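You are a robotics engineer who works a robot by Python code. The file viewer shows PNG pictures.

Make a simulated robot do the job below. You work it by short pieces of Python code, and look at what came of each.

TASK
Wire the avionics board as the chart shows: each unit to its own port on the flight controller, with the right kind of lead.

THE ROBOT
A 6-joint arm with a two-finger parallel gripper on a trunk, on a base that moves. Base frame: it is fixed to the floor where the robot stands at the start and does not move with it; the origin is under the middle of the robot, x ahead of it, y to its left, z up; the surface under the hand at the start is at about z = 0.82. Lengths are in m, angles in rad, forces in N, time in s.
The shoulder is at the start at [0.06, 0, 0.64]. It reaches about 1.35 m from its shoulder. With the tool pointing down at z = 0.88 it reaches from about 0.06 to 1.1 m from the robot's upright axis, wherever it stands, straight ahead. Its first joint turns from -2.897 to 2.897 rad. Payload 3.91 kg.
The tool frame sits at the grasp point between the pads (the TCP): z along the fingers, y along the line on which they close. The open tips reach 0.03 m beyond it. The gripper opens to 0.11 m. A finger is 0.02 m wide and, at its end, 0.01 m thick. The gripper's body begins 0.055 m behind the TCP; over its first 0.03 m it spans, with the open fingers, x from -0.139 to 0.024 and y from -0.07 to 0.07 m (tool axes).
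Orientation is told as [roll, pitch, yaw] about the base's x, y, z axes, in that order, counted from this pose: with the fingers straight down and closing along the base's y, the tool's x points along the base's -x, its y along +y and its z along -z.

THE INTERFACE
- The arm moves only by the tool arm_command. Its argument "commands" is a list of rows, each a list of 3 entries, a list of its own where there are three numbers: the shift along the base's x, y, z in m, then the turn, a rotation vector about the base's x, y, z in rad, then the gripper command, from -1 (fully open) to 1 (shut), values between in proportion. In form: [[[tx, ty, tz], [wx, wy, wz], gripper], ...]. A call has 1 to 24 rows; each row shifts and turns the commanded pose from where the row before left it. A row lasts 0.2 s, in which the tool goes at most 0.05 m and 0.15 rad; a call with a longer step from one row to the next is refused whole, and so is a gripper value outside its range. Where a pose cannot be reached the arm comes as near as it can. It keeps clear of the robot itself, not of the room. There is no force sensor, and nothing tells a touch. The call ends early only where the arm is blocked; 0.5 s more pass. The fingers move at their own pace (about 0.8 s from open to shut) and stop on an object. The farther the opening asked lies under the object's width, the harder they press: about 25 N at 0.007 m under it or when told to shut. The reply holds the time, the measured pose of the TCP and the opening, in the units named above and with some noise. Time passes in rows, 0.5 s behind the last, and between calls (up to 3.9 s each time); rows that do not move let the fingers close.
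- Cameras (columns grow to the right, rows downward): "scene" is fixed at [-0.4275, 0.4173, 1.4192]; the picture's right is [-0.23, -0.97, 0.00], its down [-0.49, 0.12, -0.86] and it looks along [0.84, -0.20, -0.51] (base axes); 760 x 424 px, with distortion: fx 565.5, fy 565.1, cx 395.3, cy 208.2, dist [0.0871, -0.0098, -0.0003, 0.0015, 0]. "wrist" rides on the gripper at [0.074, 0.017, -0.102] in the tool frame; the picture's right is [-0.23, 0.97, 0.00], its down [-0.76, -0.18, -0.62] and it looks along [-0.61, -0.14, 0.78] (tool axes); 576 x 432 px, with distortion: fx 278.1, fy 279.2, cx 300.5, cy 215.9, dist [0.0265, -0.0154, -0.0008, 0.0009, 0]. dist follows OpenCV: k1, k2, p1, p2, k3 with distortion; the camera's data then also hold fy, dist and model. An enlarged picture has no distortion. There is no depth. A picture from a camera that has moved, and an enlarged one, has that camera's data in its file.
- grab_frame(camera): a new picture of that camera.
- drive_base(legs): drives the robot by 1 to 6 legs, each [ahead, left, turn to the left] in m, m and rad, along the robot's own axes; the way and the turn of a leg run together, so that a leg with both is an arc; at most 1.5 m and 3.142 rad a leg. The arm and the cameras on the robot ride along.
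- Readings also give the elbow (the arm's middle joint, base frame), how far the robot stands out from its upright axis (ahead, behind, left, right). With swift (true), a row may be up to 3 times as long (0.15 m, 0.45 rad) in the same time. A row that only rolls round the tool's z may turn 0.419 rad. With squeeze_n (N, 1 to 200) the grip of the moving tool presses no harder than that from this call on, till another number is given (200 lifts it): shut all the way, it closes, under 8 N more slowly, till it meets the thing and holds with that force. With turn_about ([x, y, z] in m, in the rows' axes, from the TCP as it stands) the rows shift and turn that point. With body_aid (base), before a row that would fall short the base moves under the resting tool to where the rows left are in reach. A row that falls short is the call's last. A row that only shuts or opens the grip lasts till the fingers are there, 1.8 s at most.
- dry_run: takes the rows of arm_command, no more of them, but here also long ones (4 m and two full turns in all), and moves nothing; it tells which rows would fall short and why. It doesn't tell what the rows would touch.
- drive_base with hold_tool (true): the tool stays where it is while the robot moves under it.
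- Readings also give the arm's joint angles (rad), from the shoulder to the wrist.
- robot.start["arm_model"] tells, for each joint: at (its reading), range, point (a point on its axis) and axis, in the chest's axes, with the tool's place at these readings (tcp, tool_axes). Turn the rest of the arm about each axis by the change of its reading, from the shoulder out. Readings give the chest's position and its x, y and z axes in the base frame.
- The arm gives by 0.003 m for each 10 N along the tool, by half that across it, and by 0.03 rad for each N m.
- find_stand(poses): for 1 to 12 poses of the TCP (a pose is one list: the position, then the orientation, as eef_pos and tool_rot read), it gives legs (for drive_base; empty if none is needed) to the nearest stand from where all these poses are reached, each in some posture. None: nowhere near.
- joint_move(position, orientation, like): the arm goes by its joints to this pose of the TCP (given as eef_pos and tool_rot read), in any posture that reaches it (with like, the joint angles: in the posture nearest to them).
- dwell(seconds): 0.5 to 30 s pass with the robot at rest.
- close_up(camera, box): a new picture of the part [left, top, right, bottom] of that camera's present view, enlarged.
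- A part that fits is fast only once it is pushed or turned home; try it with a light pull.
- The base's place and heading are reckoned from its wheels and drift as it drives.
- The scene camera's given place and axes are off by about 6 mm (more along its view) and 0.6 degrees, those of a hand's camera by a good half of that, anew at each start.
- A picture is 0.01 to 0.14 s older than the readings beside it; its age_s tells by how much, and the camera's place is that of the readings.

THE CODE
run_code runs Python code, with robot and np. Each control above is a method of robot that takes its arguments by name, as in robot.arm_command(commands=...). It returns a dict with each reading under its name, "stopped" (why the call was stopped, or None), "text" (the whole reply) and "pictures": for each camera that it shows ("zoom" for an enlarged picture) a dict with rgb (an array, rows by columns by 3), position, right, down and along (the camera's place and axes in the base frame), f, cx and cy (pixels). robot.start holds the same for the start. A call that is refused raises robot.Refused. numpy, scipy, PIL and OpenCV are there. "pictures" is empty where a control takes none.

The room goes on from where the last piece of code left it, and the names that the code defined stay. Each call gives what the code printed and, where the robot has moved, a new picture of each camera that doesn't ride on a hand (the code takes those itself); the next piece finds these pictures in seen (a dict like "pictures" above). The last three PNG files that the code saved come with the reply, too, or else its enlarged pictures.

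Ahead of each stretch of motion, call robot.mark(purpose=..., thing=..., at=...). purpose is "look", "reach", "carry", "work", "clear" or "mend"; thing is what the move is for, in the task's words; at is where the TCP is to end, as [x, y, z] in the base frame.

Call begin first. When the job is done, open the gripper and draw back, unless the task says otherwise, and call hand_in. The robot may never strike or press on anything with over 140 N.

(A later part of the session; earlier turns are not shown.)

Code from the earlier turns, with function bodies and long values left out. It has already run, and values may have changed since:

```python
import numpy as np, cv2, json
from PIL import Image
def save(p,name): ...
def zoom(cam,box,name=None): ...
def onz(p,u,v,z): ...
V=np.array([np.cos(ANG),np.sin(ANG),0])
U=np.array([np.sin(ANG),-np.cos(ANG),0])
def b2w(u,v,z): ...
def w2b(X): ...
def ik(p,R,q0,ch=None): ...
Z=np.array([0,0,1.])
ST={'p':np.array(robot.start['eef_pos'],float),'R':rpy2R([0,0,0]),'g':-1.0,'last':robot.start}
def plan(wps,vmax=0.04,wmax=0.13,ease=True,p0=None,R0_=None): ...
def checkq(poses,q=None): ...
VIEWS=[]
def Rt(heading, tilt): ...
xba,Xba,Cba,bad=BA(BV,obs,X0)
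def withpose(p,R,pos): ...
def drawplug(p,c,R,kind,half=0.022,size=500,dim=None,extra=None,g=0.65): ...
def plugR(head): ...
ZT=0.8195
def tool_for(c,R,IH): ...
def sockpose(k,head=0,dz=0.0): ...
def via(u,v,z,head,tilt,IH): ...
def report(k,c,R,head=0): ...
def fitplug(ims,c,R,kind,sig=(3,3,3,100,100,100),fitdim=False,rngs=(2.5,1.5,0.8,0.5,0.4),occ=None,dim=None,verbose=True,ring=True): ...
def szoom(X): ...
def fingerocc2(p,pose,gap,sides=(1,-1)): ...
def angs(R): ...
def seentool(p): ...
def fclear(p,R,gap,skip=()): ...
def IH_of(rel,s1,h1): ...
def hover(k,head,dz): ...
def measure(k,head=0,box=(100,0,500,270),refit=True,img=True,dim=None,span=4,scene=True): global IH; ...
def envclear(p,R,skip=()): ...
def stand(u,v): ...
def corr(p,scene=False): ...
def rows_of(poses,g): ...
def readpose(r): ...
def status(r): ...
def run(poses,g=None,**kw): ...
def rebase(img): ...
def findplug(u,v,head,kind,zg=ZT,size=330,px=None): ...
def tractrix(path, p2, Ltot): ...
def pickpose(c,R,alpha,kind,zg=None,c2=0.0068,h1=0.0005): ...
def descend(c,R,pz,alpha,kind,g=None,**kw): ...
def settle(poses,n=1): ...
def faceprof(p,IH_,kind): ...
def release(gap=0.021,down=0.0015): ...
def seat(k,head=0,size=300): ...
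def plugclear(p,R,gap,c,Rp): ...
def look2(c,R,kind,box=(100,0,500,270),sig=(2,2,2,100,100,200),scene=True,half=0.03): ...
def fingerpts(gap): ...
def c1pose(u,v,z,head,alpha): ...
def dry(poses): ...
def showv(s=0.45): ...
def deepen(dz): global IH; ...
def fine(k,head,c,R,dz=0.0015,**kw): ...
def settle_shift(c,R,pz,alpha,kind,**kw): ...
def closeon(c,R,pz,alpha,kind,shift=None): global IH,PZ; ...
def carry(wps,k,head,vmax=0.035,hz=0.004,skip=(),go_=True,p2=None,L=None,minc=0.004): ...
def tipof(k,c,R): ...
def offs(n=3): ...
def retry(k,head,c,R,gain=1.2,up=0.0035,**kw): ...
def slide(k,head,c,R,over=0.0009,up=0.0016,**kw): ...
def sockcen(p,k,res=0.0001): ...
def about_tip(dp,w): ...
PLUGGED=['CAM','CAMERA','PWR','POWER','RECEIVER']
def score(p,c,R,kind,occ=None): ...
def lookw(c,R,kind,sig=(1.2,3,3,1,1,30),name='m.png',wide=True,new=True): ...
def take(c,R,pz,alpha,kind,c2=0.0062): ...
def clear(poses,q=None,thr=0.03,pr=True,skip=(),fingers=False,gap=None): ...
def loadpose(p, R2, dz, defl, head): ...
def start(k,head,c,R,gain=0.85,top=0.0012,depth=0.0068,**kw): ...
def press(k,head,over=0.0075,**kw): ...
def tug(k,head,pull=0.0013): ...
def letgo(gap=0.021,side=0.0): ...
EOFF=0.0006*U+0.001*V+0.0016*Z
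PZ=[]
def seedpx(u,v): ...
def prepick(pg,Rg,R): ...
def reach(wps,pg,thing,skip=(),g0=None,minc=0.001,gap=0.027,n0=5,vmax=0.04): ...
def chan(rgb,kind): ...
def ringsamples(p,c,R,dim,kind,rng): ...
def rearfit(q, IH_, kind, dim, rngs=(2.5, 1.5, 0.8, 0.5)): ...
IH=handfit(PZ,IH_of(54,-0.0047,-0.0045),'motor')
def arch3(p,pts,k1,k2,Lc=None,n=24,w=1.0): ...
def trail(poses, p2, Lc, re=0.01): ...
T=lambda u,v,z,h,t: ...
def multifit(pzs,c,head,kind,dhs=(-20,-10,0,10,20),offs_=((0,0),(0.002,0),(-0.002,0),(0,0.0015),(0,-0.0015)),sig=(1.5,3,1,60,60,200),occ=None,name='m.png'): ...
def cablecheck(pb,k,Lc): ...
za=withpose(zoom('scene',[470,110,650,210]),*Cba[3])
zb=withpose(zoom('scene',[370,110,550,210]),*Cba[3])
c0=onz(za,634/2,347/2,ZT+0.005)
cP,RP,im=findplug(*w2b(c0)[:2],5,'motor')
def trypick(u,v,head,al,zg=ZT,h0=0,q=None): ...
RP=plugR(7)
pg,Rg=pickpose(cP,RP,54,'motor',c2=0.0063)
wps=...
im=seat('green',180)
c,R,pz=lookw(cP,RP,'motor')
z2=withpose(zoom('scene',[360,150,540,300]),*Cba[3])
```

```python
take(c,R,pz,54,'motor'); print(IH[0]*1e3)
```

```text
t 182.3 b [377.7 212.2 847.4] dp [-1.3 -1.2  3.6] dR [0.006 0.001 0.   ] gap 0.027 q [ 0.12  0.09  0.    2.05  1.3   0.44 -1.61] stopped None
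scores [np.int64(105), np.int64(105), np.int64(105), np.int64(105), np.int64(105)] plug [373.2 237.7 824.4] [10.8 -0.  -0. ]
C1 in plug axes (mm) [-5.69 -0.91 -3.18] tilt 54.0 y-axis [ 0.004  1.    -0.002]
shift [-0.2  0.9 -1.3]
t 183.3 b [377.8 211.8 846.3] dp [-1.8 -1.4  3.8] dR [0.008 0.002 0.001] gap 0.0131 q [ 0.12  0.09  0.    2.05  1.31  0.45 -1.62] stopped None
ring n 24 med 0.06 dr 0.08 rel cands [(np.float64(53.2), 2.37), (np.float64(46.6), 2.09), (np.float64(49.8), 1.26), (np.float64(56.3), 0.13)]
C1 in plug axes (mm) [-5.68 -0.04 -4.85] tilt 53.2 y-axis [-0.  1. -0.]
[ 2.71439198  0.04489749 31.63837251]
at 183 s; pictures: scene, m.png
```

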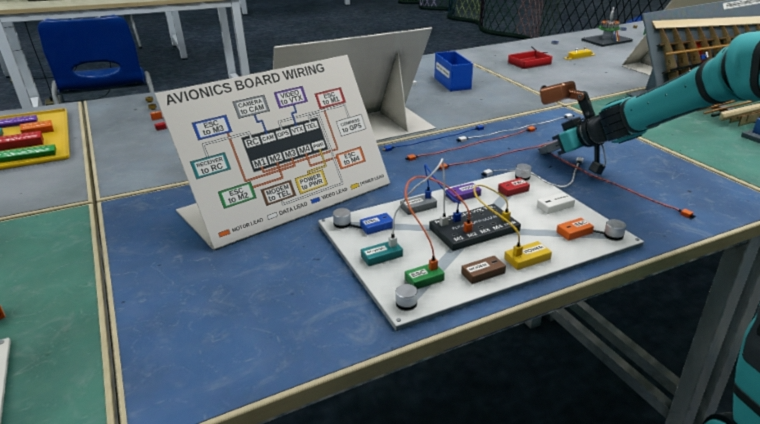

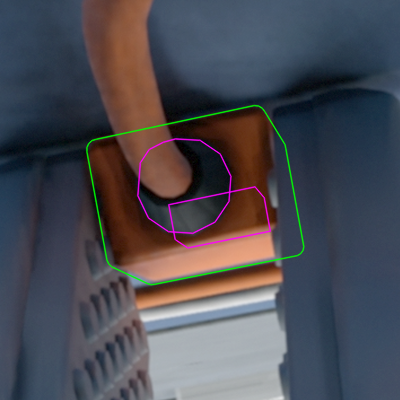

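```python
wps=[(ST['p']+Z*0.02-V*0.004,ST['R'],0.02),via(0.35,0.195,0.915,10,40,IH),via(0.27,0.07,0.975,5,5,IH),via(0.185,-0.06,0.97,0,-27,IH),via(0.153,-0.093,0.915,0,-37,IH)]
pb=carry(wps,'orange',0,go_=False,minc=0.002); tr=trail(pb,(0.42,-0.13),0.343)
pb=carry(wps,'orange',0,minc=0.002)
c,R=measure('orange',0); offs(1)
```

```text
19 [2.53 1.39 0.52 1.59 0.12 1.41]
clear: fingers/table 8@0, fingers/orange 13@18, copper/red 14@18, cam/table 18@0, copper/board 19@18, copper/COMPASS 24@18 | q [-0.33 -0.03  0.    2.01  0.06  1.8   0.09]
seated: copper/red 8, copper/board 9
plug2 [[420, -130], [420, -130], [420, -130], [420, -130], [420, -130], [420, -130], [420, -130], [420, -130], [420, -130], [420, -130], [420, -130], [420, -130], [420, -130], [420, -130], [420, -130], [420, -130], [420, -130], [420, -130], [420, -130]] end [ 420. -130.] 
slack [8, 21, 38, 55, 69, 75, 62, 57, 67, 70] cable clear (np.float64(0.0152), 'motor2', array([ 420., -130.]))
19 [2.53 1.39 0.52 1.59 0.12 1.41]
clear: fingers/table 8@0, fingers/orange 13@18, copper/red 14@18, cam/table 18@0, copper/board 19@18, copper/COMPASS 24@18 | q [-0.33 -0.03  0.    2.01  0.06  1.8   0.09]
seated: copper/red 8, copper/board 9
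t 188.3 b [149.7 -78.2 895.9] dp [-2.7 -0.7  3.9] dR [ 0.001 -0.003 -0.003] gap 0.013 q [-0.33 -0.04  0.    2.01  0.06  1.8   0.09] stopped None
loc n 18 med 0.029 inl 1.00 dx [ 3.24 -1.17 -0.8   0.55  0.11  5.03] sd [0.15 0.22 0.24 2.86 2.96 0.87]
ring n 30 med 0.05 dr -0.04 rel cands [(np.float64(53.3), 1.76), (np.float64(50.0), 0.48), (np.float64(52.3), 0.4), (np.float64(50.9), 0.23)]
C1 in plug axes (mm) [-5.68 -0.15 -4.84] tilt 53.3 y-axis [-0.  1.  0.]
tip-socket (u,v,z) mm [ 1.44 -0.04  4.39] rot err mrad (u,v,z) [-2.  0.  4.]
 off [2.17 1.   2.  ] [-0.4  0.5  3.9]
at 188 s; pictures: scene, m.png
```

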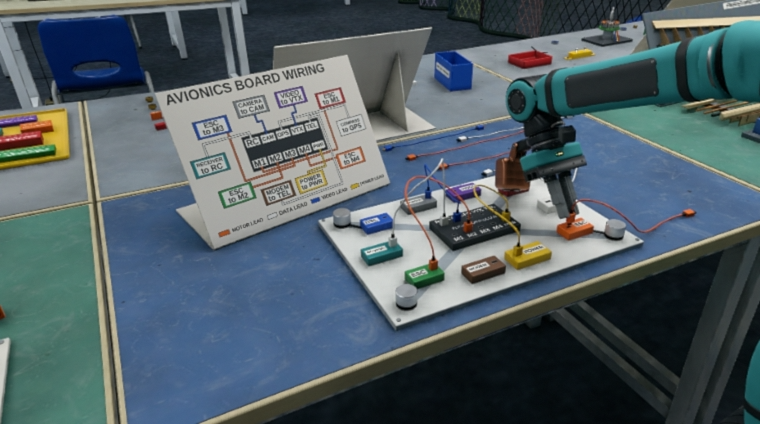

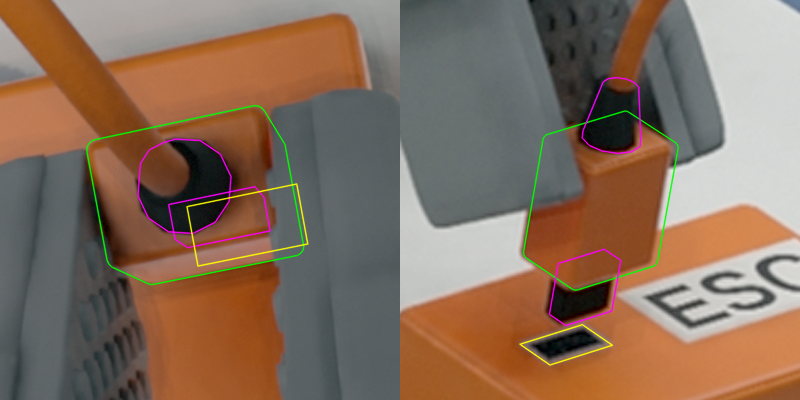

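```python
zs=VIEWS[-1]['zs']; c=c+zs['right']*(-0.0003)
c,R=start('orange',0,c,R)
if tipof('orange',c,R)[2]<-1.5: c,R=press('orange',0)
```

```text
t 189.7 b [149.9 -78.9 885.6] dp [-2.  -1.8  4.5] dR [ 0.007 -0.004 -0.009] gap 0.013 q [-0.33 -0.04  0.    2.02  0.07  1.78  0.1 ] stopped None
loc n 16 med 0.028 inl 1.00 dx [ 2.68 -1.49 -0.83  0.63  0.2   4.44] sd [0.13 0.2  0.23 2.88 2.97 0.9 ]
ring n 31 med 0.05 dr -0.04 rel cands [(np.float64(53.5), 1.35), (np.float64(55.2), 0.27), (np.float64(50.1), 0.26), (np.float64(52.2), 0.17)]
C1 in plug axes (mm) [-5.67 -0.15 -4.84] tilt 53.5 y-axis [-0.  1.  0.]
tip-socket (u,v,z) mm [ 0.35  0.19 -5.02] rot err mrad (u,v,z) [ 7.  6. -7.]
 off [2.06 2.03 3.77] [ 1.3  6.4 -2.7]
t 190.5 b [149.3 -77.7 883.5] dp [-0.1 -0.7 10.5] dR [-0.004  0.008 -0.005] gap 0.013 q [-0.33 -0.03  0.    2.03  0.06  1.77  0.1 ] stopped None
loc n 15 med 0.031 inl 1.00 dx [ 2.34 -0.89  0.49  0.69  0.28  3.87] sd [0.12 0.19 0.23 2.89 2.97 0.93]
ring n 31 med 0.05 dr -0.04 rel cands [(np.float64(53.5), 1.16), (np.float64(55.3), 0.43), (np.float64(56.7), 0.35), (np.float64(50.1), 0.34)]
C1 in plug axes (mm) [-5.66 -0.13 -4.83] tilt 53.5 y-axis [-0.  1. -0.]
tip-socket (u,v,z) mm [ 0.22  0.19 -7.85] rot err mrad (u,v,z) [ 5. -1. -6.]
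 off [1.9  2.65 9.3 ] [-9.   0.1 -1.7]
at 191 s; pictures: scene, m.png
```

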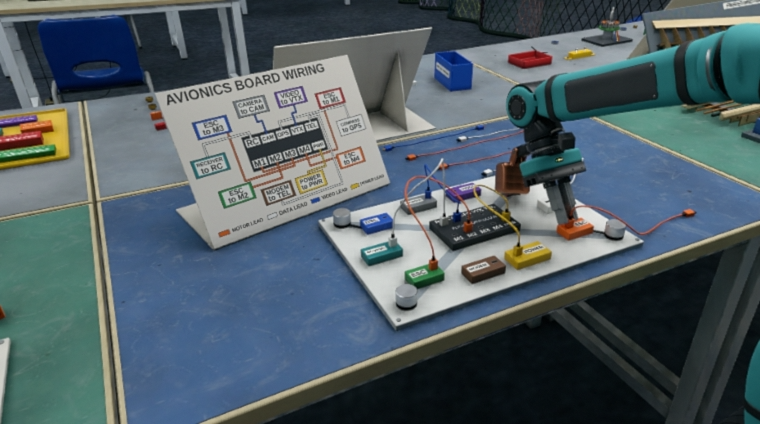

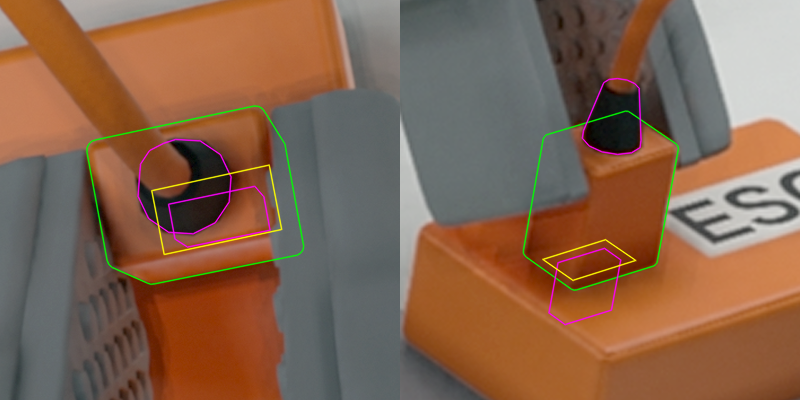

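```python
c,R=tug('orange',0)
assert tipof('orange',c,R)[2]<-6.8
PLUGGED.append('orange'); letgo(0.024)
za=withpose(zoom('scene',[560,170,720,259]),*Cba[3]); Image.fromarray(za['rgb']).resize((1520,844),Image.LANCZOS).save('z.png')
cP,RP,im=findplug(0,0,-100,'motor',px=(689,212)); Image.fromarray(im).save('m.png')
```

```text
t 191.3 b [149.4 -77.4 883.4] dp [-1.9 -1.2  2.3] dR [-0.001 -0.001 -0.008] gap 0.013 q [-0.33 -0.03  0.    2.02  0.07  1.78  0.1 ] stopped None
loc n 7 med 0.030 inl 1.00 dx [ 2.8  -0.64 -0.41  0.01 -0.11  0.16] sd [0.21 0.7  1.98 2.99 3.   2.95]
C1 in plug axes (mm) [-5.66 -0.13 -4.83] tilt 53.5 y-axis [-0.  1. -0.]
tip-socket (u,v,z) mm [ 0.24  0.38 -7.75] rot err mrad (u,v,z) [ -5.   1. -12.]
rose 0.09
 off [1.89 1.38 0.78] [ 0.8  1.5 -8.2]
t 192.0 b [149.8 -78.1 883. ] dp [-2.2 -1.7  3.1] dR [-0.003 -0.007 -0.009] gap 0.0239 q [-0.33 -0.03  0.    2.03  0.06  1.77  0.1 ] stopped None
fit n [89] [0] med 0.083 inl 0.99 dx [-4.62 -4.03 -0.   -0.11  0.08 63.87] sd [ 0.09  0.07  0.01  1.    1.   13.64] dr 0.00 
motor [ 427.5 -134.3  824.5] [-96.3   0.   -0. ]
at 192 s; pictures: scene, z.png, m.png
```

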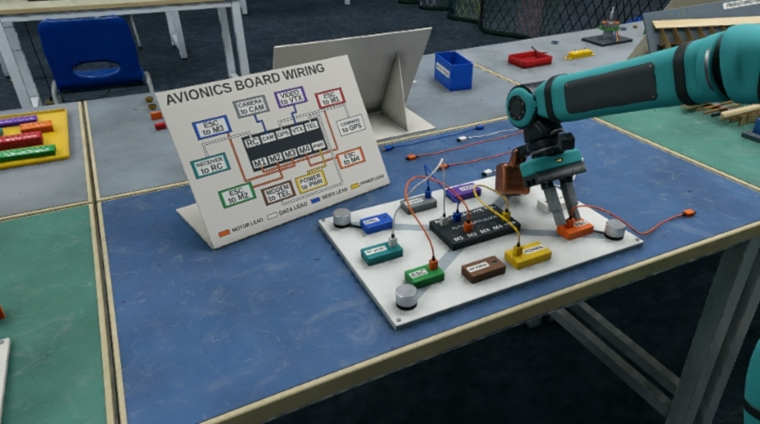

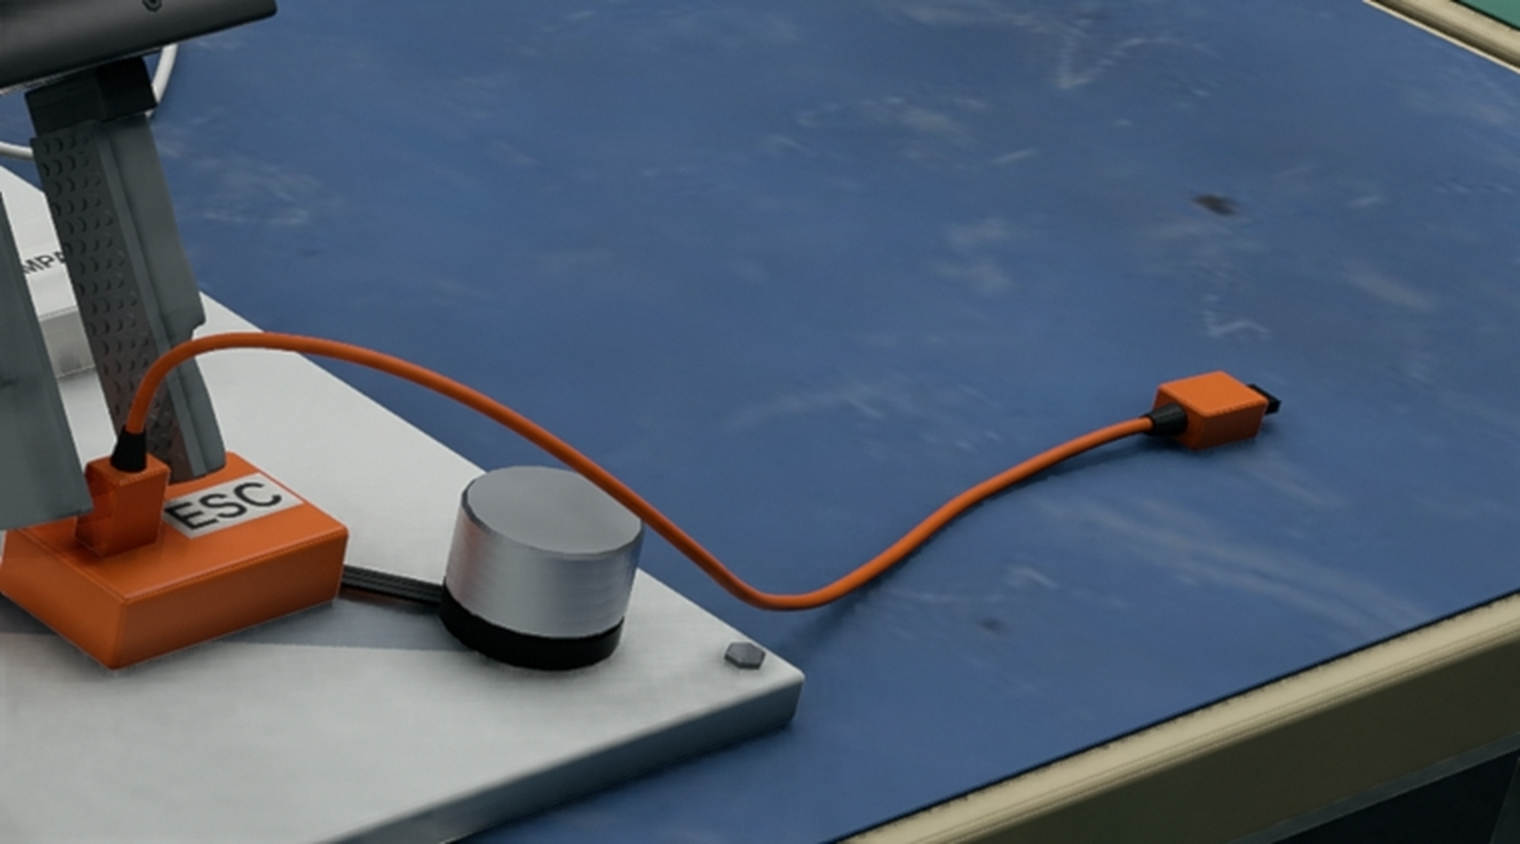

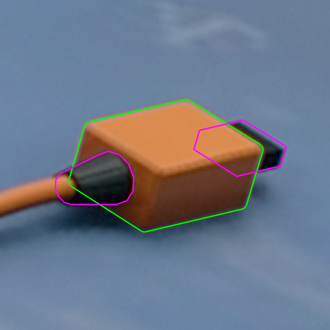

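```python
for hh in (-96,-102,-108,-114):
    for al in (54,52.5):
        pg,Rg=pickpose(cP,plugR(hh),al,'motor',c2=0.0063); print(hh,al,envclear(pg,Rg),'|',plugclear(pg,Rg,0.027,cP,RP))
Image.fromarray(np.zeros((8,8,3),np.uint8)).save('n.png')
```

```text
-96 54 cam/board -1, cam/table 11 | [6.4 6.5]
-96 52.5 cam/board 3, cam/table 15 | [6.4 6.5]
-102 54 cam/board -1, cam/table 11 | [6.3 5.6]
-102 52.5 cam/board 3, cam/table 15 | [6.3 5.6]
-108 54 cam/board 2, cam/table 11 | [5.9 4.8]
-108 52.5 cam/board 4, cam/table 15 | [5.9 4.8]
-114 54 cam/board 9, cam/table 11 | [5.4 4.1]
-114 52.5 cam/board 10, cam/table 15 | [5.3 4.1]
at 192 s; pictures: n.png
```

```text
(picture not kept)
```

```python
def take2(c,R,pz,alpha,kind,head,c2=0.0062,h1=0.0005,zg=None):
    Rh=plugR(head); descend(c,Rh,pz,alpha,kind,c2=c2,h1=h1+0.0001,zg=zg)
    c,R,pz=lookw(c,R,kind,wide=False)
    sh=settle_shift(c,Rh,pz,alpha,kind,c2=c2,h1=h1,zg=zg); print('shift',np.round(sh*1e3,1))
    assert np.linalg.norm(sh)<0.0035
    sh=sh-(sh@ST['R'][:,1])*ST['R'][:,1]*(abs(sh@ST['R'][:,1])<0.001)
    closeon(c,Rh,pz,alpha,kind,sh if np.linalg.norm(sh)>0.0009 else None)
Rh=plugR(-112); pg,Rg=pickpose(cP,Rh,54,'motor',c2=0.0063)
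wps=[(ST['p']-ST['R'][:,2]*0.035,ST['R'],0.02),T(0.19,-0.045,0.975,-15,-22),T(0.29,-0.07,0.985,-55,10),T(0.38,-0.11,0.93,-98,42)]+prepick(pg,Rg,Rh)
r=reach(wps,pg,'other plug of the orange ESC lead',skip=('plug_orange',))
im=seat('orange',0); Image.fromarray(im).save('z.png')
c,R,pz=lookw(cP,RP,'motor',sig=(1.2,3,3,1,1,100))
```

```text
24 [2.53 1.15 0.28 1.97 0.19 0.82]
clear: copper/red 6@0, fingers/orange 9@0, cam/board 13@23, fingers/table 15@23, copper/board 15@0, cam/table 25@23 | q [-0.14 -0.16  0.    2.29 -0.9   1.45  2.18]
t 197.5 b [ 400.7 -125.2  863. ] dp [-0.8 -1.7  2.9] dR [-0.005 -0.007  0.001] gap 0.027 q [-0.14 -0.16  0.    2.29 -0.9   1.45  2.18] stopped None
orange face height -0.41 [ 0.21 -0.01]
scores [np.int64(115), np.int64(26), np.int64(115), np.int64(115), np.int64(115), np.int64(115), np.int64(50), np.int64(19), np.int64(83)] plug [ 429.4 -136.5  824.4] [-97.1   0.   -0. ]
C1 in plug axes (mm) [-11.66   6.53  13.14] tilt 53.3 y-axis [0.256 0.967 0.007]
at 198 s; pictures: scene, z.png, m.png
```

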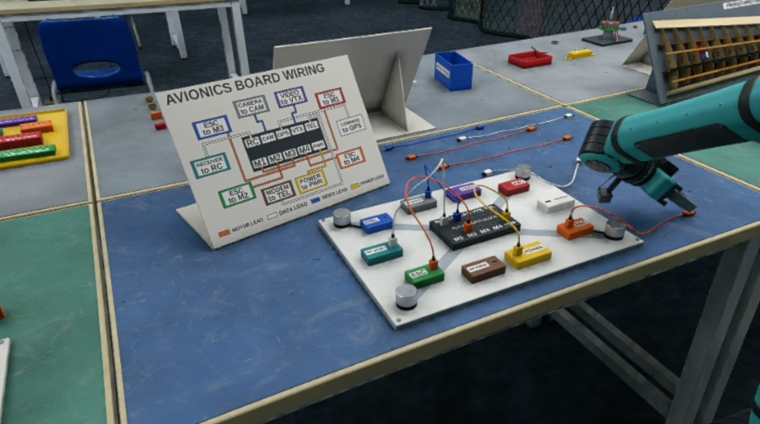

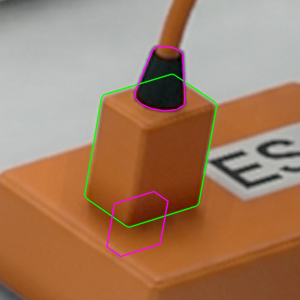

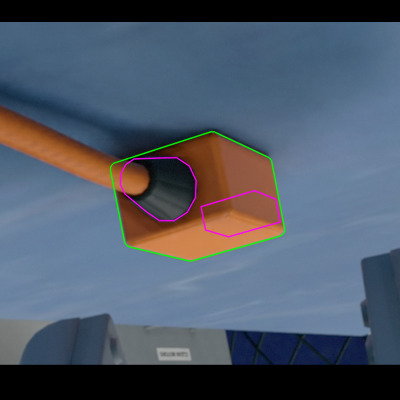

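```python
take2(c,R,pz,54,'motor',-112); print(IH[0]*1e3)
```

```text
t 198.3 b [ 407.4 -130.8  846.7] dp [-0.4 -2.6  4. ] dR [-0.01  -0.004  0.003] gap 0.0272 q [-0.12 -0.16  0.    2.32 -0.91  1.42  2.2 ] stopped None
scores [np.int64(103), np.int64(103), np.int64(103), np.int64(103), np.int64(103)] plug [ 428.5 -137.   824.2] [-97.5  -0.   -0. ]
C1 in plug axes (mm) [-3.84 -0.08 -4.33] tilt 53.4 y-axis [ 0.249  0.968 -0.002]
shift [ 1.3  1.7 -0.1]
t 199.4 b [ 403.1 -131.   844.9] dp [-2.9 -0.2  2.4] dR [-0.01  -0.003  0.001] gap 0.0129 q [-0.13 -0.15  0.    2.31 -0.91  1.43  2.2 ] stopped None
ring n 25 med 0.05 dr 0.03 rel cands [(np.float64(53.5), 1.33), (np.float64(47.6), 0.17), (np.float64(48.7), 0.17), (np.float64(50.9), 0.16)]
C1 in plug axes (mm) [-5.64 -0.23 -4.5 ] tilt 53.5 y-axis [-0.  1. -0.]
[ 3.0307847   0.23215211 31.86625495]
at 199 s; pictures: scene, m.png
```

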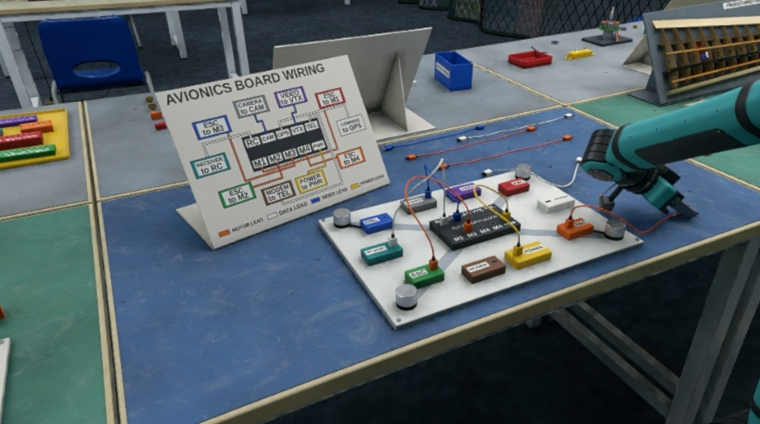

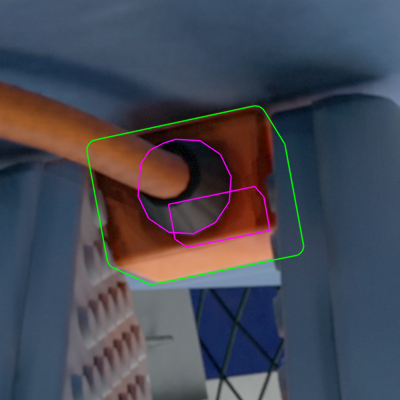

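```python
wps=[(ST['p']+Z*0.022,ST['R'],0.02),via(0.405,-0.115,0.915,-100,46,IH),via(0.32,-0.04,1.02,-55,38,IH),via(0.2,0.0,1.10,10,30,IH),via(0.10,-0.02,1.11,80,15,IH),via(0.04,-0.05,1.06,145,-12,IH),via(0.024,-0.056,0.985,178,-34,IH),via(0.025,-0.05,0.905,180,-36.5,IH)]
pb=plan(wps,vmax=0.035); qs,m=checkq(pb); print(len(pb),np.round(m,2)); clear(pb,fingers=True); assert cablecheck(pb,'orange',0.343)<0.328 and m.min()>0.05
robot.mark(purpose='carry',thing='orange motor lead plug to M4',at=[float(x) for x in hover('M4',180,-0.0075)[0]])
run(pb)
z2=szoom(b2w(0.03,-0.03,0.9)); Image.fromarray(z2['rgb']).save('z.png')
w=robot.grab_frame(camera='wrist')['pictures']['wrist']; Image.fromarray(w['rgb']).resize((1152,864),Image.LANCZOS).save('w.png')
```

```text
46 [2.09 1.06 0.27 1.97 0.38 0.58]
clear: fingers/table 8@0, cam/board 9@0, cam/table 19@0 | q [-0.76 -0.39  0.    2.25 -0.45  0.76 -2.37]
cable use max 278 of 343 [278, 243, 229, 238, 258, 265, 269, 274, 269, 255, 228, 167]
t 209.6 b [ 26.3 -75.4 931.6] dp [-3.6 -2.5  2.8] dR [-0.001  0.01  -0.007] gap 0.0128 q [-0.76 -0.4   0.    2.25 -0.43  0.78 -2.38] stopped None
at 210 s; pictures: scene, z.png, w.png
```

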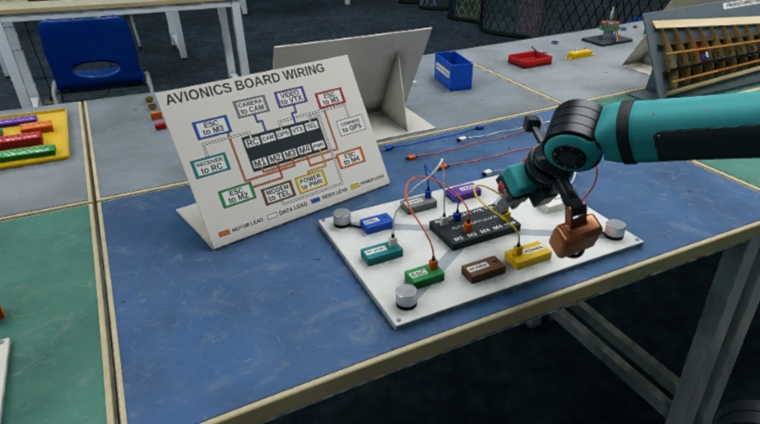

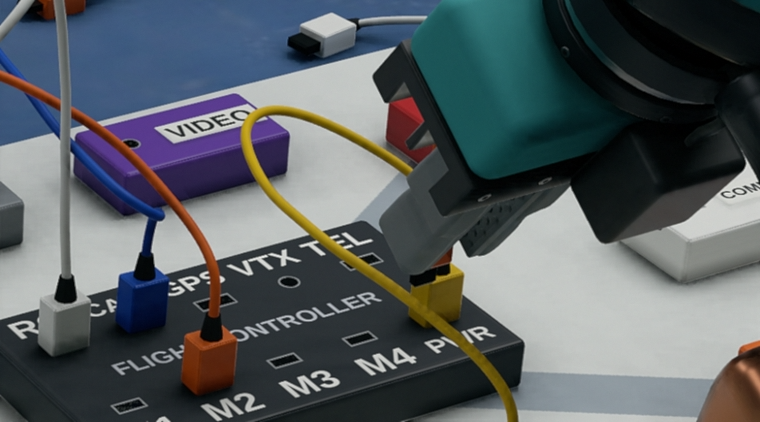

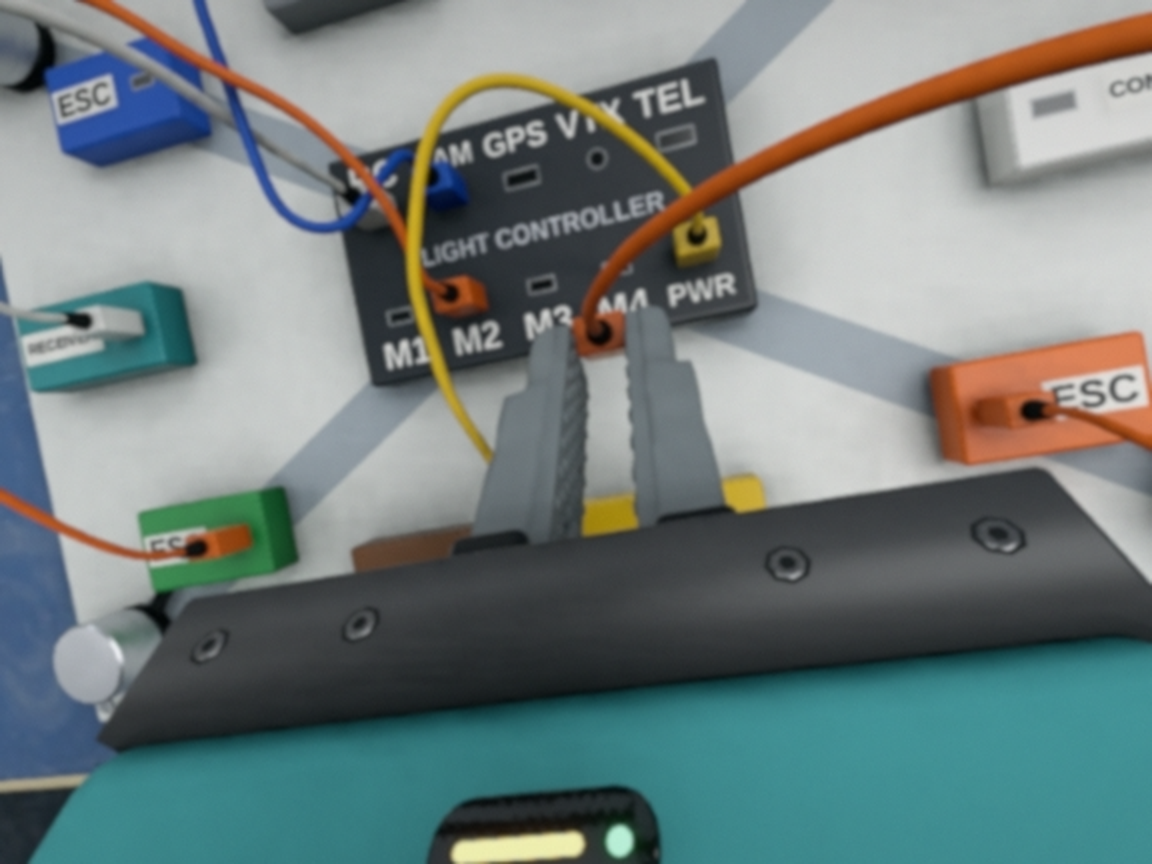

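```python
EO0=EOFF.copy(); EOFF=U*0.002-V*0.0015+Z*0.0018
pb=carry([],'M4',180,minc=0.002,vmax=0.02)
c,R=measure('M4',180); offs(1)
w=robot.grab_frame(camera='wrist')['pictures']['wrist']; save(w,'w.png')
```

```text
5 [2.12 1.09 0.29 2.4  1.26 0.6 ]
clear: fingers/plug_PWR 7@4, fingers/FC 12@4, copper/POWER 16@4, copper/plug_POWER 19@4, copper/board 20@4 | q [-0.71 -0.32  0.    2.27 -0.46  0.66 -2.38]
seated: copper/POWER 8, copper/board 11
t 211.3 b [ 28.4 -42.7 894.5] dp [-2.1  0.3  2.5] dR [-0.001  0.01  -0.002] gap 0.0128 q [-0.71 -0.33  0.    2.27 -0.44  0.68 -2.39] stopped None
loc n 97 med 0.045 inl 0.94 dx [-0.24  1.09  0.56  3.81  1.68  2.75] sd [0.1  0.09 0.15 1.65 1.72 0.59]
ring n 30 med 0.05 dr -0.10 rel cands [(np.float64(52.9), 1.5), (np.float64(49.9), 0.12), (np.float64(56.5), 0.11), (np.float64(56.8), 0.11)]
C1 in plug axes (mm) [-5.66 -0.32 -4.28] tilt 52.9 y-axis [-0.  1. -0.]
tip-socket (u,v,z) mm [-0.51  0.26  3.97] rot err mrad (u,v,z) [-18.   4.   3.]
 off [ 1.4 -1.2  1.7] [-7.9  3.7  3.1]
at 211 s; pictures: scene, m.png, w.png
```

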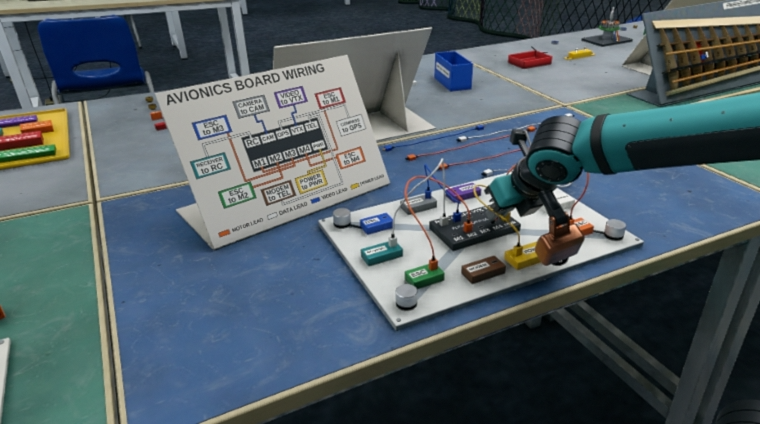

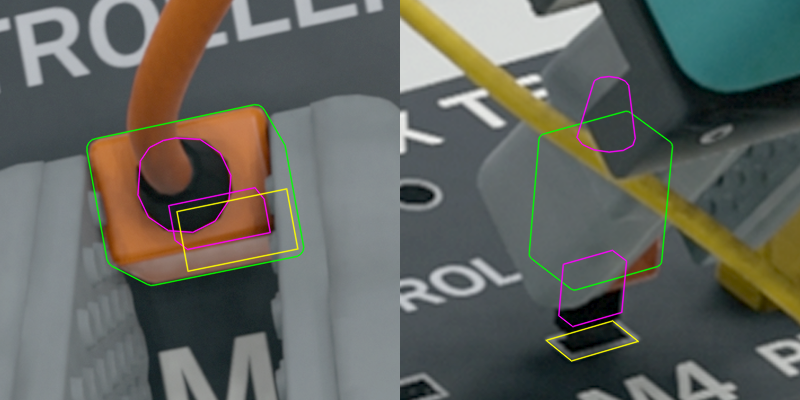

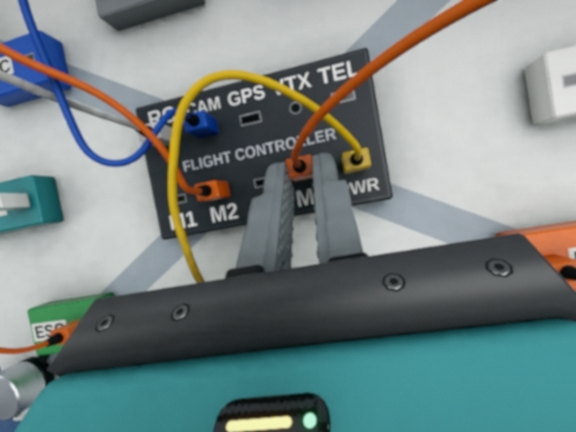

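```python
c,R=deepen(0.0014); report('M4',c,R,180)
c,R=start('M4',180,c,R)
if tipof('M4',c,R)[2]<-1.5: c,R=press('M4',180)
```

```text
tip-socket (u,v,z) mm [-0.68  0.45  2.59] rot err mrad (u,v,z) [-18.   4.   3.]
t 212.5 b [ 29.9 -44.4 888. ] dp [-3.4 -1.2  5.6] dR [ 0.002  0.004 -0.005] gap 0.0128 q [-0.71 -0.33  0.    2.28 -0.48  0.66 -2.35] stopped None
loc n 96 med 0.043 inl 0.93 dx [-1.26  1.38  0.02  3.53  0.37  3.17] sd [0.09 0.08 0.15 1.7  1.65 0.6 ]
ring n 31 med 0.05 dr -0.06 rel cands [(np.float64(52.7), 1.88), (np.float64(55.9), 0.18), (np.float64(55.6), 0.18), (np.float64(49.5), 0.07)]
C1 in plug axes (mm) [-7.05 -0.15 -4.06] tilt 52.7 y-axis [-0.  1. -0.]
tip-socket (u,v,z) mm [ 0.27 -0.19 -2.66] rot err mrad (u,v,z) [-7.  0. -4.]
 off [ 1.8  -2.04  5.86] [-2.5  4.1 -0.6]
t 213.4 b [ 29.6 -43.4 885. ] dp [-3.4 -0.9 10.7] dR [ 0.004 -0.007 -0.004] gap 0.0128 q [-0.71 -0.32  0.    2.29 -0.49  0.65 -2.34] stopped None
loc n 98 med 0.042 inl 0.92 dx [-1.7  -1.39  0.1   3.25  1.9   4.15] sd [0.08 0.08 0.14 1.63 1.56 0.6 ]
ring n 30 med 0.04 dr -0.07 rel cands [(np.float64(52.5), 1.42), (np.float64(55.9), 0.16), (np.float64(50.7), 0.07), (np.float64(48.9), 0.05)]
C1 in plug axes (mm) [-7.06 -0.15 -4.07] tilt 52.5 y-axis [-0.  1.  0.]
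tip-socket (u,v,z) mm [ 0.26 -0.19 -7.24] rot err mrad (u,v,z) [-9.  0. -2.]
 off [ 1.78 -2.56  9.63] [7.  4.  0.7]
at 214 s; pictures: scene, m.png
```

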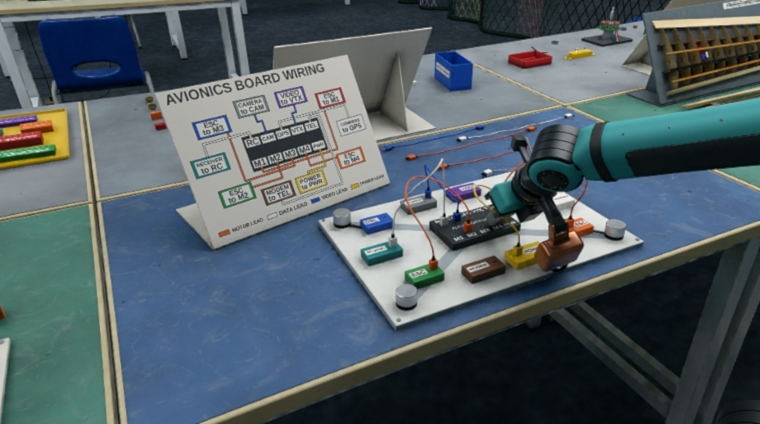

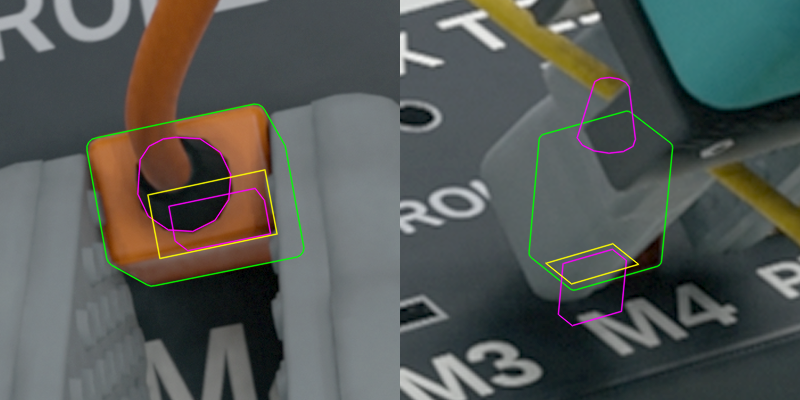

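```python
p,R2,top=ST['ins']
run([loadpose(p,R2,top+0.0076+0.0095,0.0095,180)]*2); c,R=measure('M4',180); offs(1)
```

```text
t 214.3 b [ 30.6 -44.  883.2] dp [-4.3 -2.1 10.8] dR [ 0.01  -0.011 -0.001] gap 0.0129 q [-0.71 -0.33  0.    2.29 -0.48  0.64 -2.35] stopped None
loc n 98 med 0.041 inl 0.93 dx [0.65 1.17 0.03 3.46 1.49 3.17] sd [0.08 0.07 0.14 1.62 1.54 0.59]
ring n 30 med 0.04 dr -0.05 rel cands [(np.float64(52.4), 1.11), (np.float64(49.3), 0.06), (np.float64(50.4), 0.03), (np.float64(50.0), 0.01)]
C1 in plug axes (mm) [-7.05 -0.04 -4.02] tilt 52.4 y-axis [-0.  1. -0.]
tip-socket (u,v,z) mm [ 0.12 -0.2  -7.97] rot err mrad (u,v,z) [-9.  5.  1.]
 off [ 1.76 -2.94 10.92] [13.7  8.5  3.8]
at 214 s; pictures: scene, m.png
```

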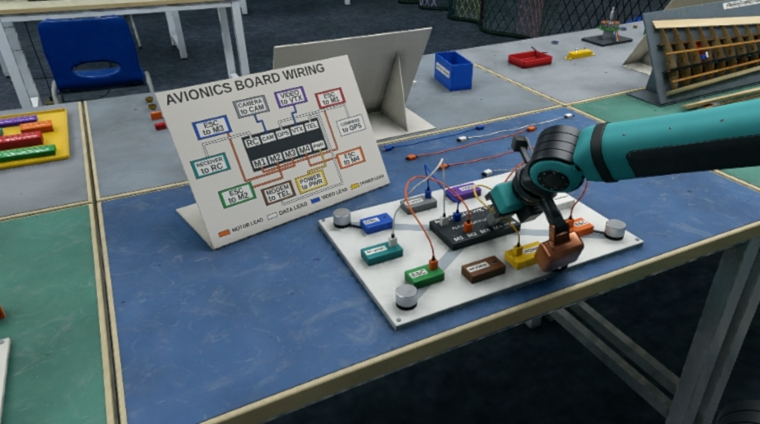

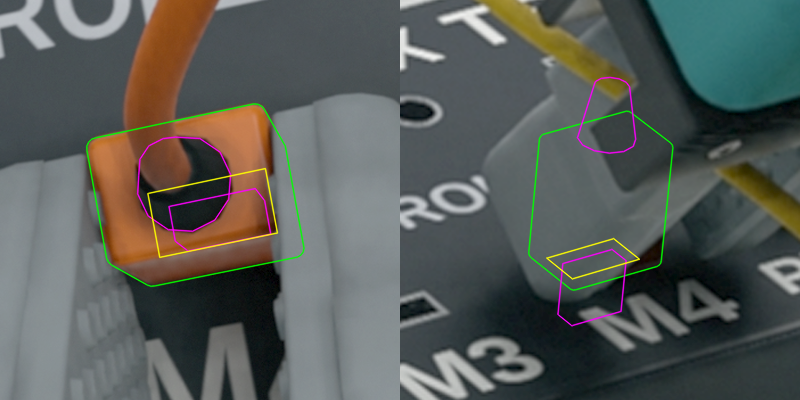

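```python
c,R=tug('M4',180)
assert tipof('M4',c,R)[2]<-7.0
PLUGGED.append('M4'); letgo(0.0185)
cL,RL,im1=findplug(0,0,108,'data',px=(488,173)); Image.fromarray(im1).save('z.png')
```

```text
t 215.0 b [ 30.4 -44.1 883.2] dp [-1.7 -1.3  1. ] dR [ 0.004  0.009 -0.004] gap 0.0128 q [-0.71 -0.33  0.    2.29 -0.49  0.64 -2.34] stopped None
loc n 97 med 0.038 inl 0.93 dx [-0.52 -0.6   0.69  3.02  1.7   4.  ] sd [0.08 0.08 0.15 1.76 1.58 0.6 ]
C1 in plug axes (mm) [-7.05 -0.04 -4.02] tilt 52.4 y-axis [-0.  1. -0.]
tip-socket (u,v,z) mm [ 0.15 -0.19 -7.87] rot err mrad (u,v,z) [-6.  2. -3.]
rose 0.10
 off [ 1.8  -1.08  0.47] [-7.8  5.9 -0.3]
t 215.9 b [ 31.4 -43.3 884.1] dp [-1.  -2.2  3.1] dR [ 0.005  0.006 -0.006] gap 0.0188 q [-0.71 -0.33  0.    2.3  -0.49  0.64 -2.34] stopped None
fit n [76] [0] med 0.030 inl 1.00 dx [  -0.84   -1.27    0.      0.02   -0.01 -141.14] sd [ 0.09  0.06  0.01  1.    1.   13.42] dr 0.00 
data [177.8 202.9 824.5] [99.9 -0.   0. ]
at 216 s; pictures: scene, m.png, z.png
```

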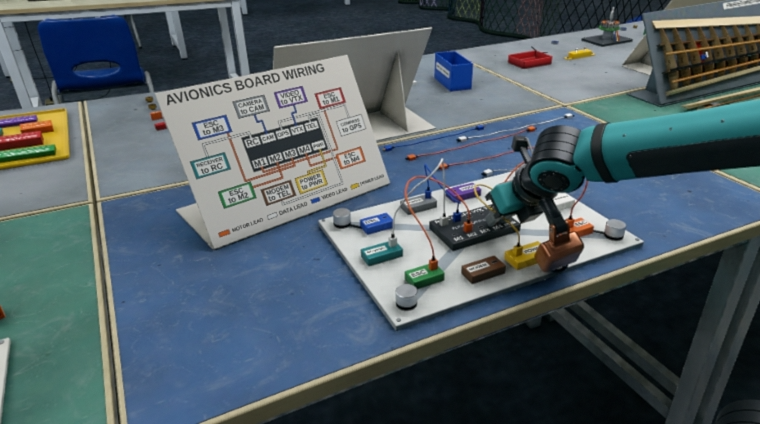

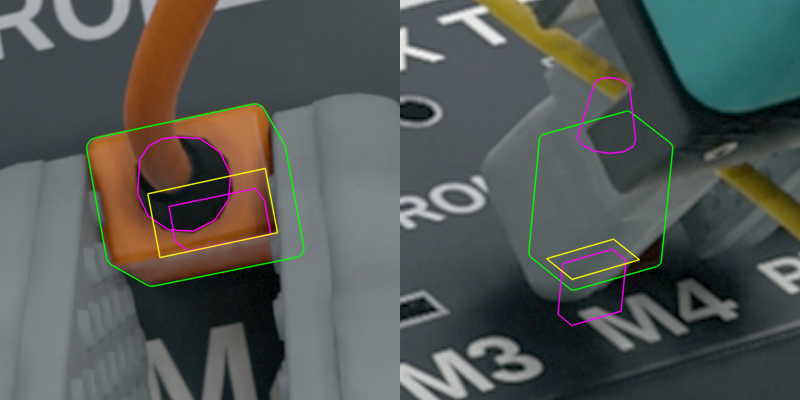

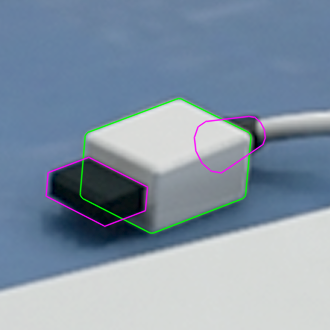

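```python
zs=szoom(cL); c_,R_,_=fitplug([zs],cL,RL,'data',sig=(2,2,0.7,100,100,200),rngs=(1.5,1,0.6,0.4)); print(np.round(w2b(c_)*1e3,1),angs(R_)); Image.fromarray(drawplug(zs,c_,R_,'data',size=400)).save('z.png')
for hh in (95,100,106):
    for al in (56,54):
        pg,Rg=pickpose(cL,plugR(hh),al,'data',c2=0.0063); print(hh,al,envclear(pg,Rg),'|',fclear(pg,Rg,0.024),plugclear(pg,Rg,0.024,cL,RL))
for rel in (50,52,54): print(rel,envclear(*tool_for(*sockpose('COMPASS',0),IH_of(rel,-0.0055,-0.0047))),'|',envclear(*tool_for(*sockpose('GPS',0),IH_of(rel,-0.0055,-0.0047))))
```

```text
fit n [76] [0] med 0.040 inl 1.00 dx [ 0.06  0.05  0.02  6.36 -2.21  0.23] sd [ 0.85  0.78  0.56 12.96 13.4  19.69] dr 0.00 
[177.8 202.9 824.5] [99.9 -0.1  0.4]
95 56 cam/table 5, body/motor3 19 | table 0.5 board 3.5 motor3 28.8 [4.8 4.3]
95 54 cam/table 11, body/motor3 19 | table 0.5 board 4.1 motor3 28.8 [4.8 4.3]
100 56 cam/table 5, body/board 24 | table 0.5 board 4.8 motor3 32.2 [5. 5.]
100 54 cam/table 11, body/motor3 25 | table 0.5 board 4.8 motor3 32.2 [5. 5.]
106 56 cam/table 5, body/board 25 | table 0.5 board 5.0 motor3 35.5 [4.1 4.8]
106 54 cam/table 11, body/board 27 | table 0.5 board 5.0 motor3 35.5 [4.1 4.8]
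50 copper/board -0, copper/table 11 | copper/board 1, copper/table 11
52 copper/board 5, copper/motor3 17 | copper/board 6, copper/VIDEO 14
54 copper/board 11, copper/motor3 18 | copper/board 12, copper/VIDEO 16
at 216 s; pictures: z.png
```

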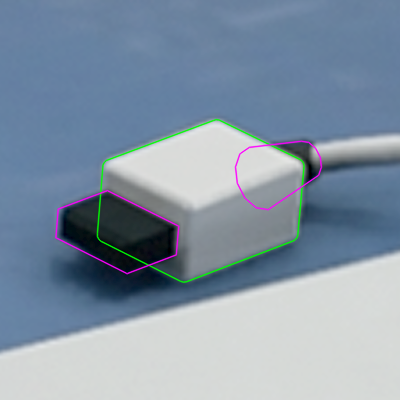

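```python
EOFF=EO0.copy(); cP,RP=cL,RL
pg,Rg=pickpose(cP,RP,54.5,'data',c2=0.0063)
wps=[(ST['p']-ST['R'][:,2]*0.04,ST['R'],0.02),T(0.03,-0.085,1.0,176,-30),T(0.075,0.0,1.065,150,-5),T(0.165,0.14,1.02,118,28),T(0.205,0.205,0.925,102,50)]+prepick(pg,Rg,RP)
r=reach(wps,pg,'white data lead for the COMPASS',skip=('plug_M4',),gap=0.024,n0=7)
im=seat('M4',180)
c,R,pz=lookw(cP,RP,'data')
z2=withpose(zoom('scene',[400,130,620,260]),*Cba[3]); Image.fromarray(np.hstack([z2['rgb'],np.pad(im,((0,122),(0,0),(0,0)))])).save('z.png')
```

```text
24 [2.1  1.06 0.27 2.01 0.29 0.57]
clear: fingers/plug_PWR 4@0, fingers/board 9@23, fingers/FC 9@0, fingers/table 15@23, copper/POWER 16@0, copper/board 17@0 | q [-0.01  0.35  0.    1.68  0.85  1.6  -2.17]
t 221.5 b [209.5 203.6 860.8] dp [-2.7 -3.5  0.8] dR [ 0.002  0.006 -0.001] gap 0.0237 q [-0.01  0.34  0.    1.69  0.85  1.6  -2.17] stopped None
M4 face height 0.10 [ 0.39 -0.  ]
scores [np.int64(115), np.int64(25), np.int64(115), np.int64(32), np.int64(19), np.int64(13), np.int64(115), np.int64(25), np.int64(115)] plug [178.6 201.6 824.7] [99.8 -0.   0. ]
C1 in plug axes (mm) [-11.57   2.39  10.96] tilt 54.7 y-axis [-0.002  1.     0.006]
at 222 s; pictures: scene, m.png, z.png
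```

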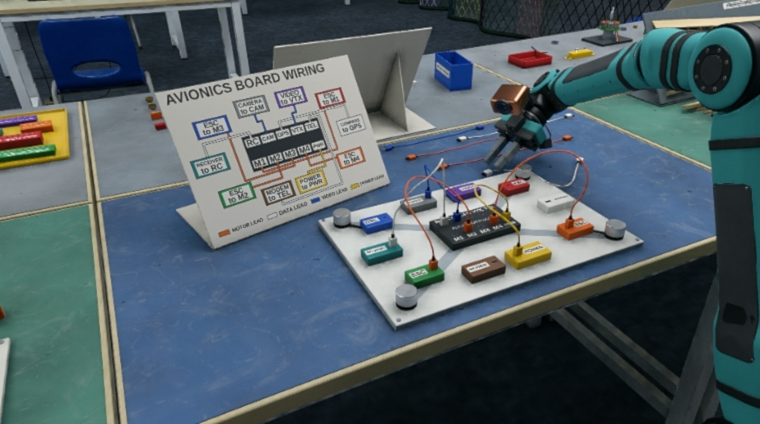

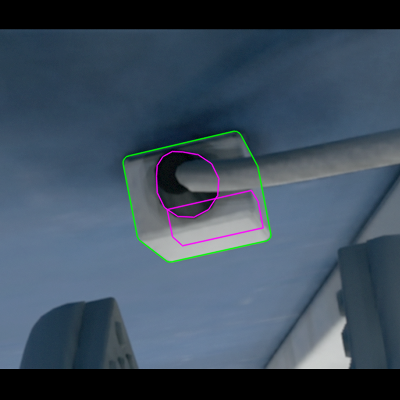

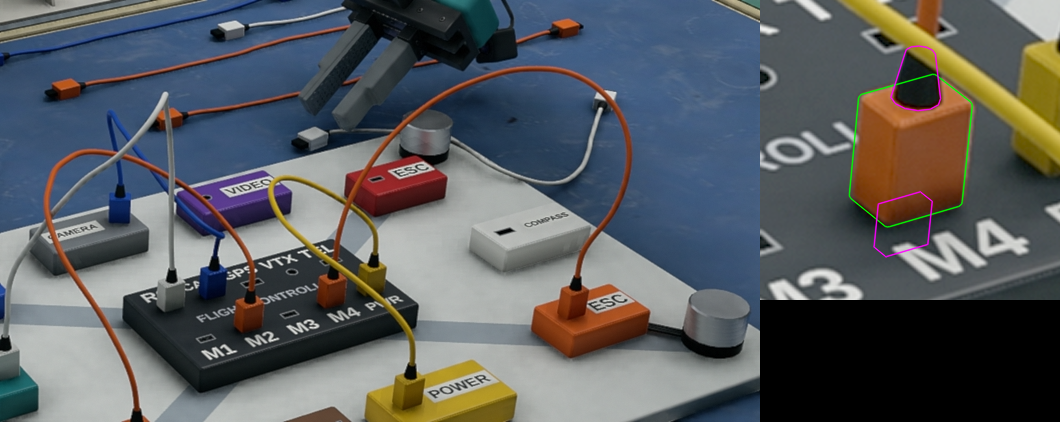

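```python
take(c,R,pz,54.5,'data'); print(IH[0]*1e3)
zs=szoom(c); c_,R_,_=fitplug([zs],c,R,'data',sig=(2,2,0.3,10,10,50),rngs=(1.5,1,0.6,0.4),occ=[fingerocc2(zs,seentool(PZ[0]),0.013,(1,-1))]); print(np.round(w2b(c_)*1e3,1),np.round(w2b(c)*1e3,1))
```

```text
t 222.6 b [201.4 206.2 845.5] dp [-1.6 -1.7  0.8] dR [0.002 0.006 0.002] gap 0.0237 q [-0.02  0.35  0.    1.7   0.85  1.57 -2.18] stopped None
scores [np.int64(116)] plug [178.4 202.1 823.8] [99.8 -0.   0. ]
C1 in plug axes (mm) [-4.69 -0.82 -3.28] tilt 54.3 y-axis [-0.003  1.     0.   ]
shift [-0.5 -1.  -1.2]
t 223.6 b [202.3 206.4 845.4] dp [-1.5 -1.8  1.9] dR [0.002 0.007 0.002] gap 0.013 q [-0.02  0.35  0.    1.7   0.85  1.58 -2.19] stopped None
ring n 30 med 0.05 dr 0.04 rel cands [(np.float64(53.3), 1.88), (np.float64(54.7), 0.13), (np.float64(52.0), 0.12), (np.float64(56.6), 0.08)]
C1 in plug axes (mm) [-5.55 -0.21 -4.74] tilt 53.3 y-axis [-0.  1. -0.]
[ 2.88028074  0.21433123 31.62417351]
fit n [30] [0] med 0.038 inl 0.97 dx [  0.07  -2.2    0.07  -0.    -4.16 -42.31] sd [ 0.46  0.4   0.29  9.87  9.59 25.69] dr 0.00 
[178.2 203.7 824.8] [178.6 201.6 824.7]
at 224 s; pictures: scene, m.png
```

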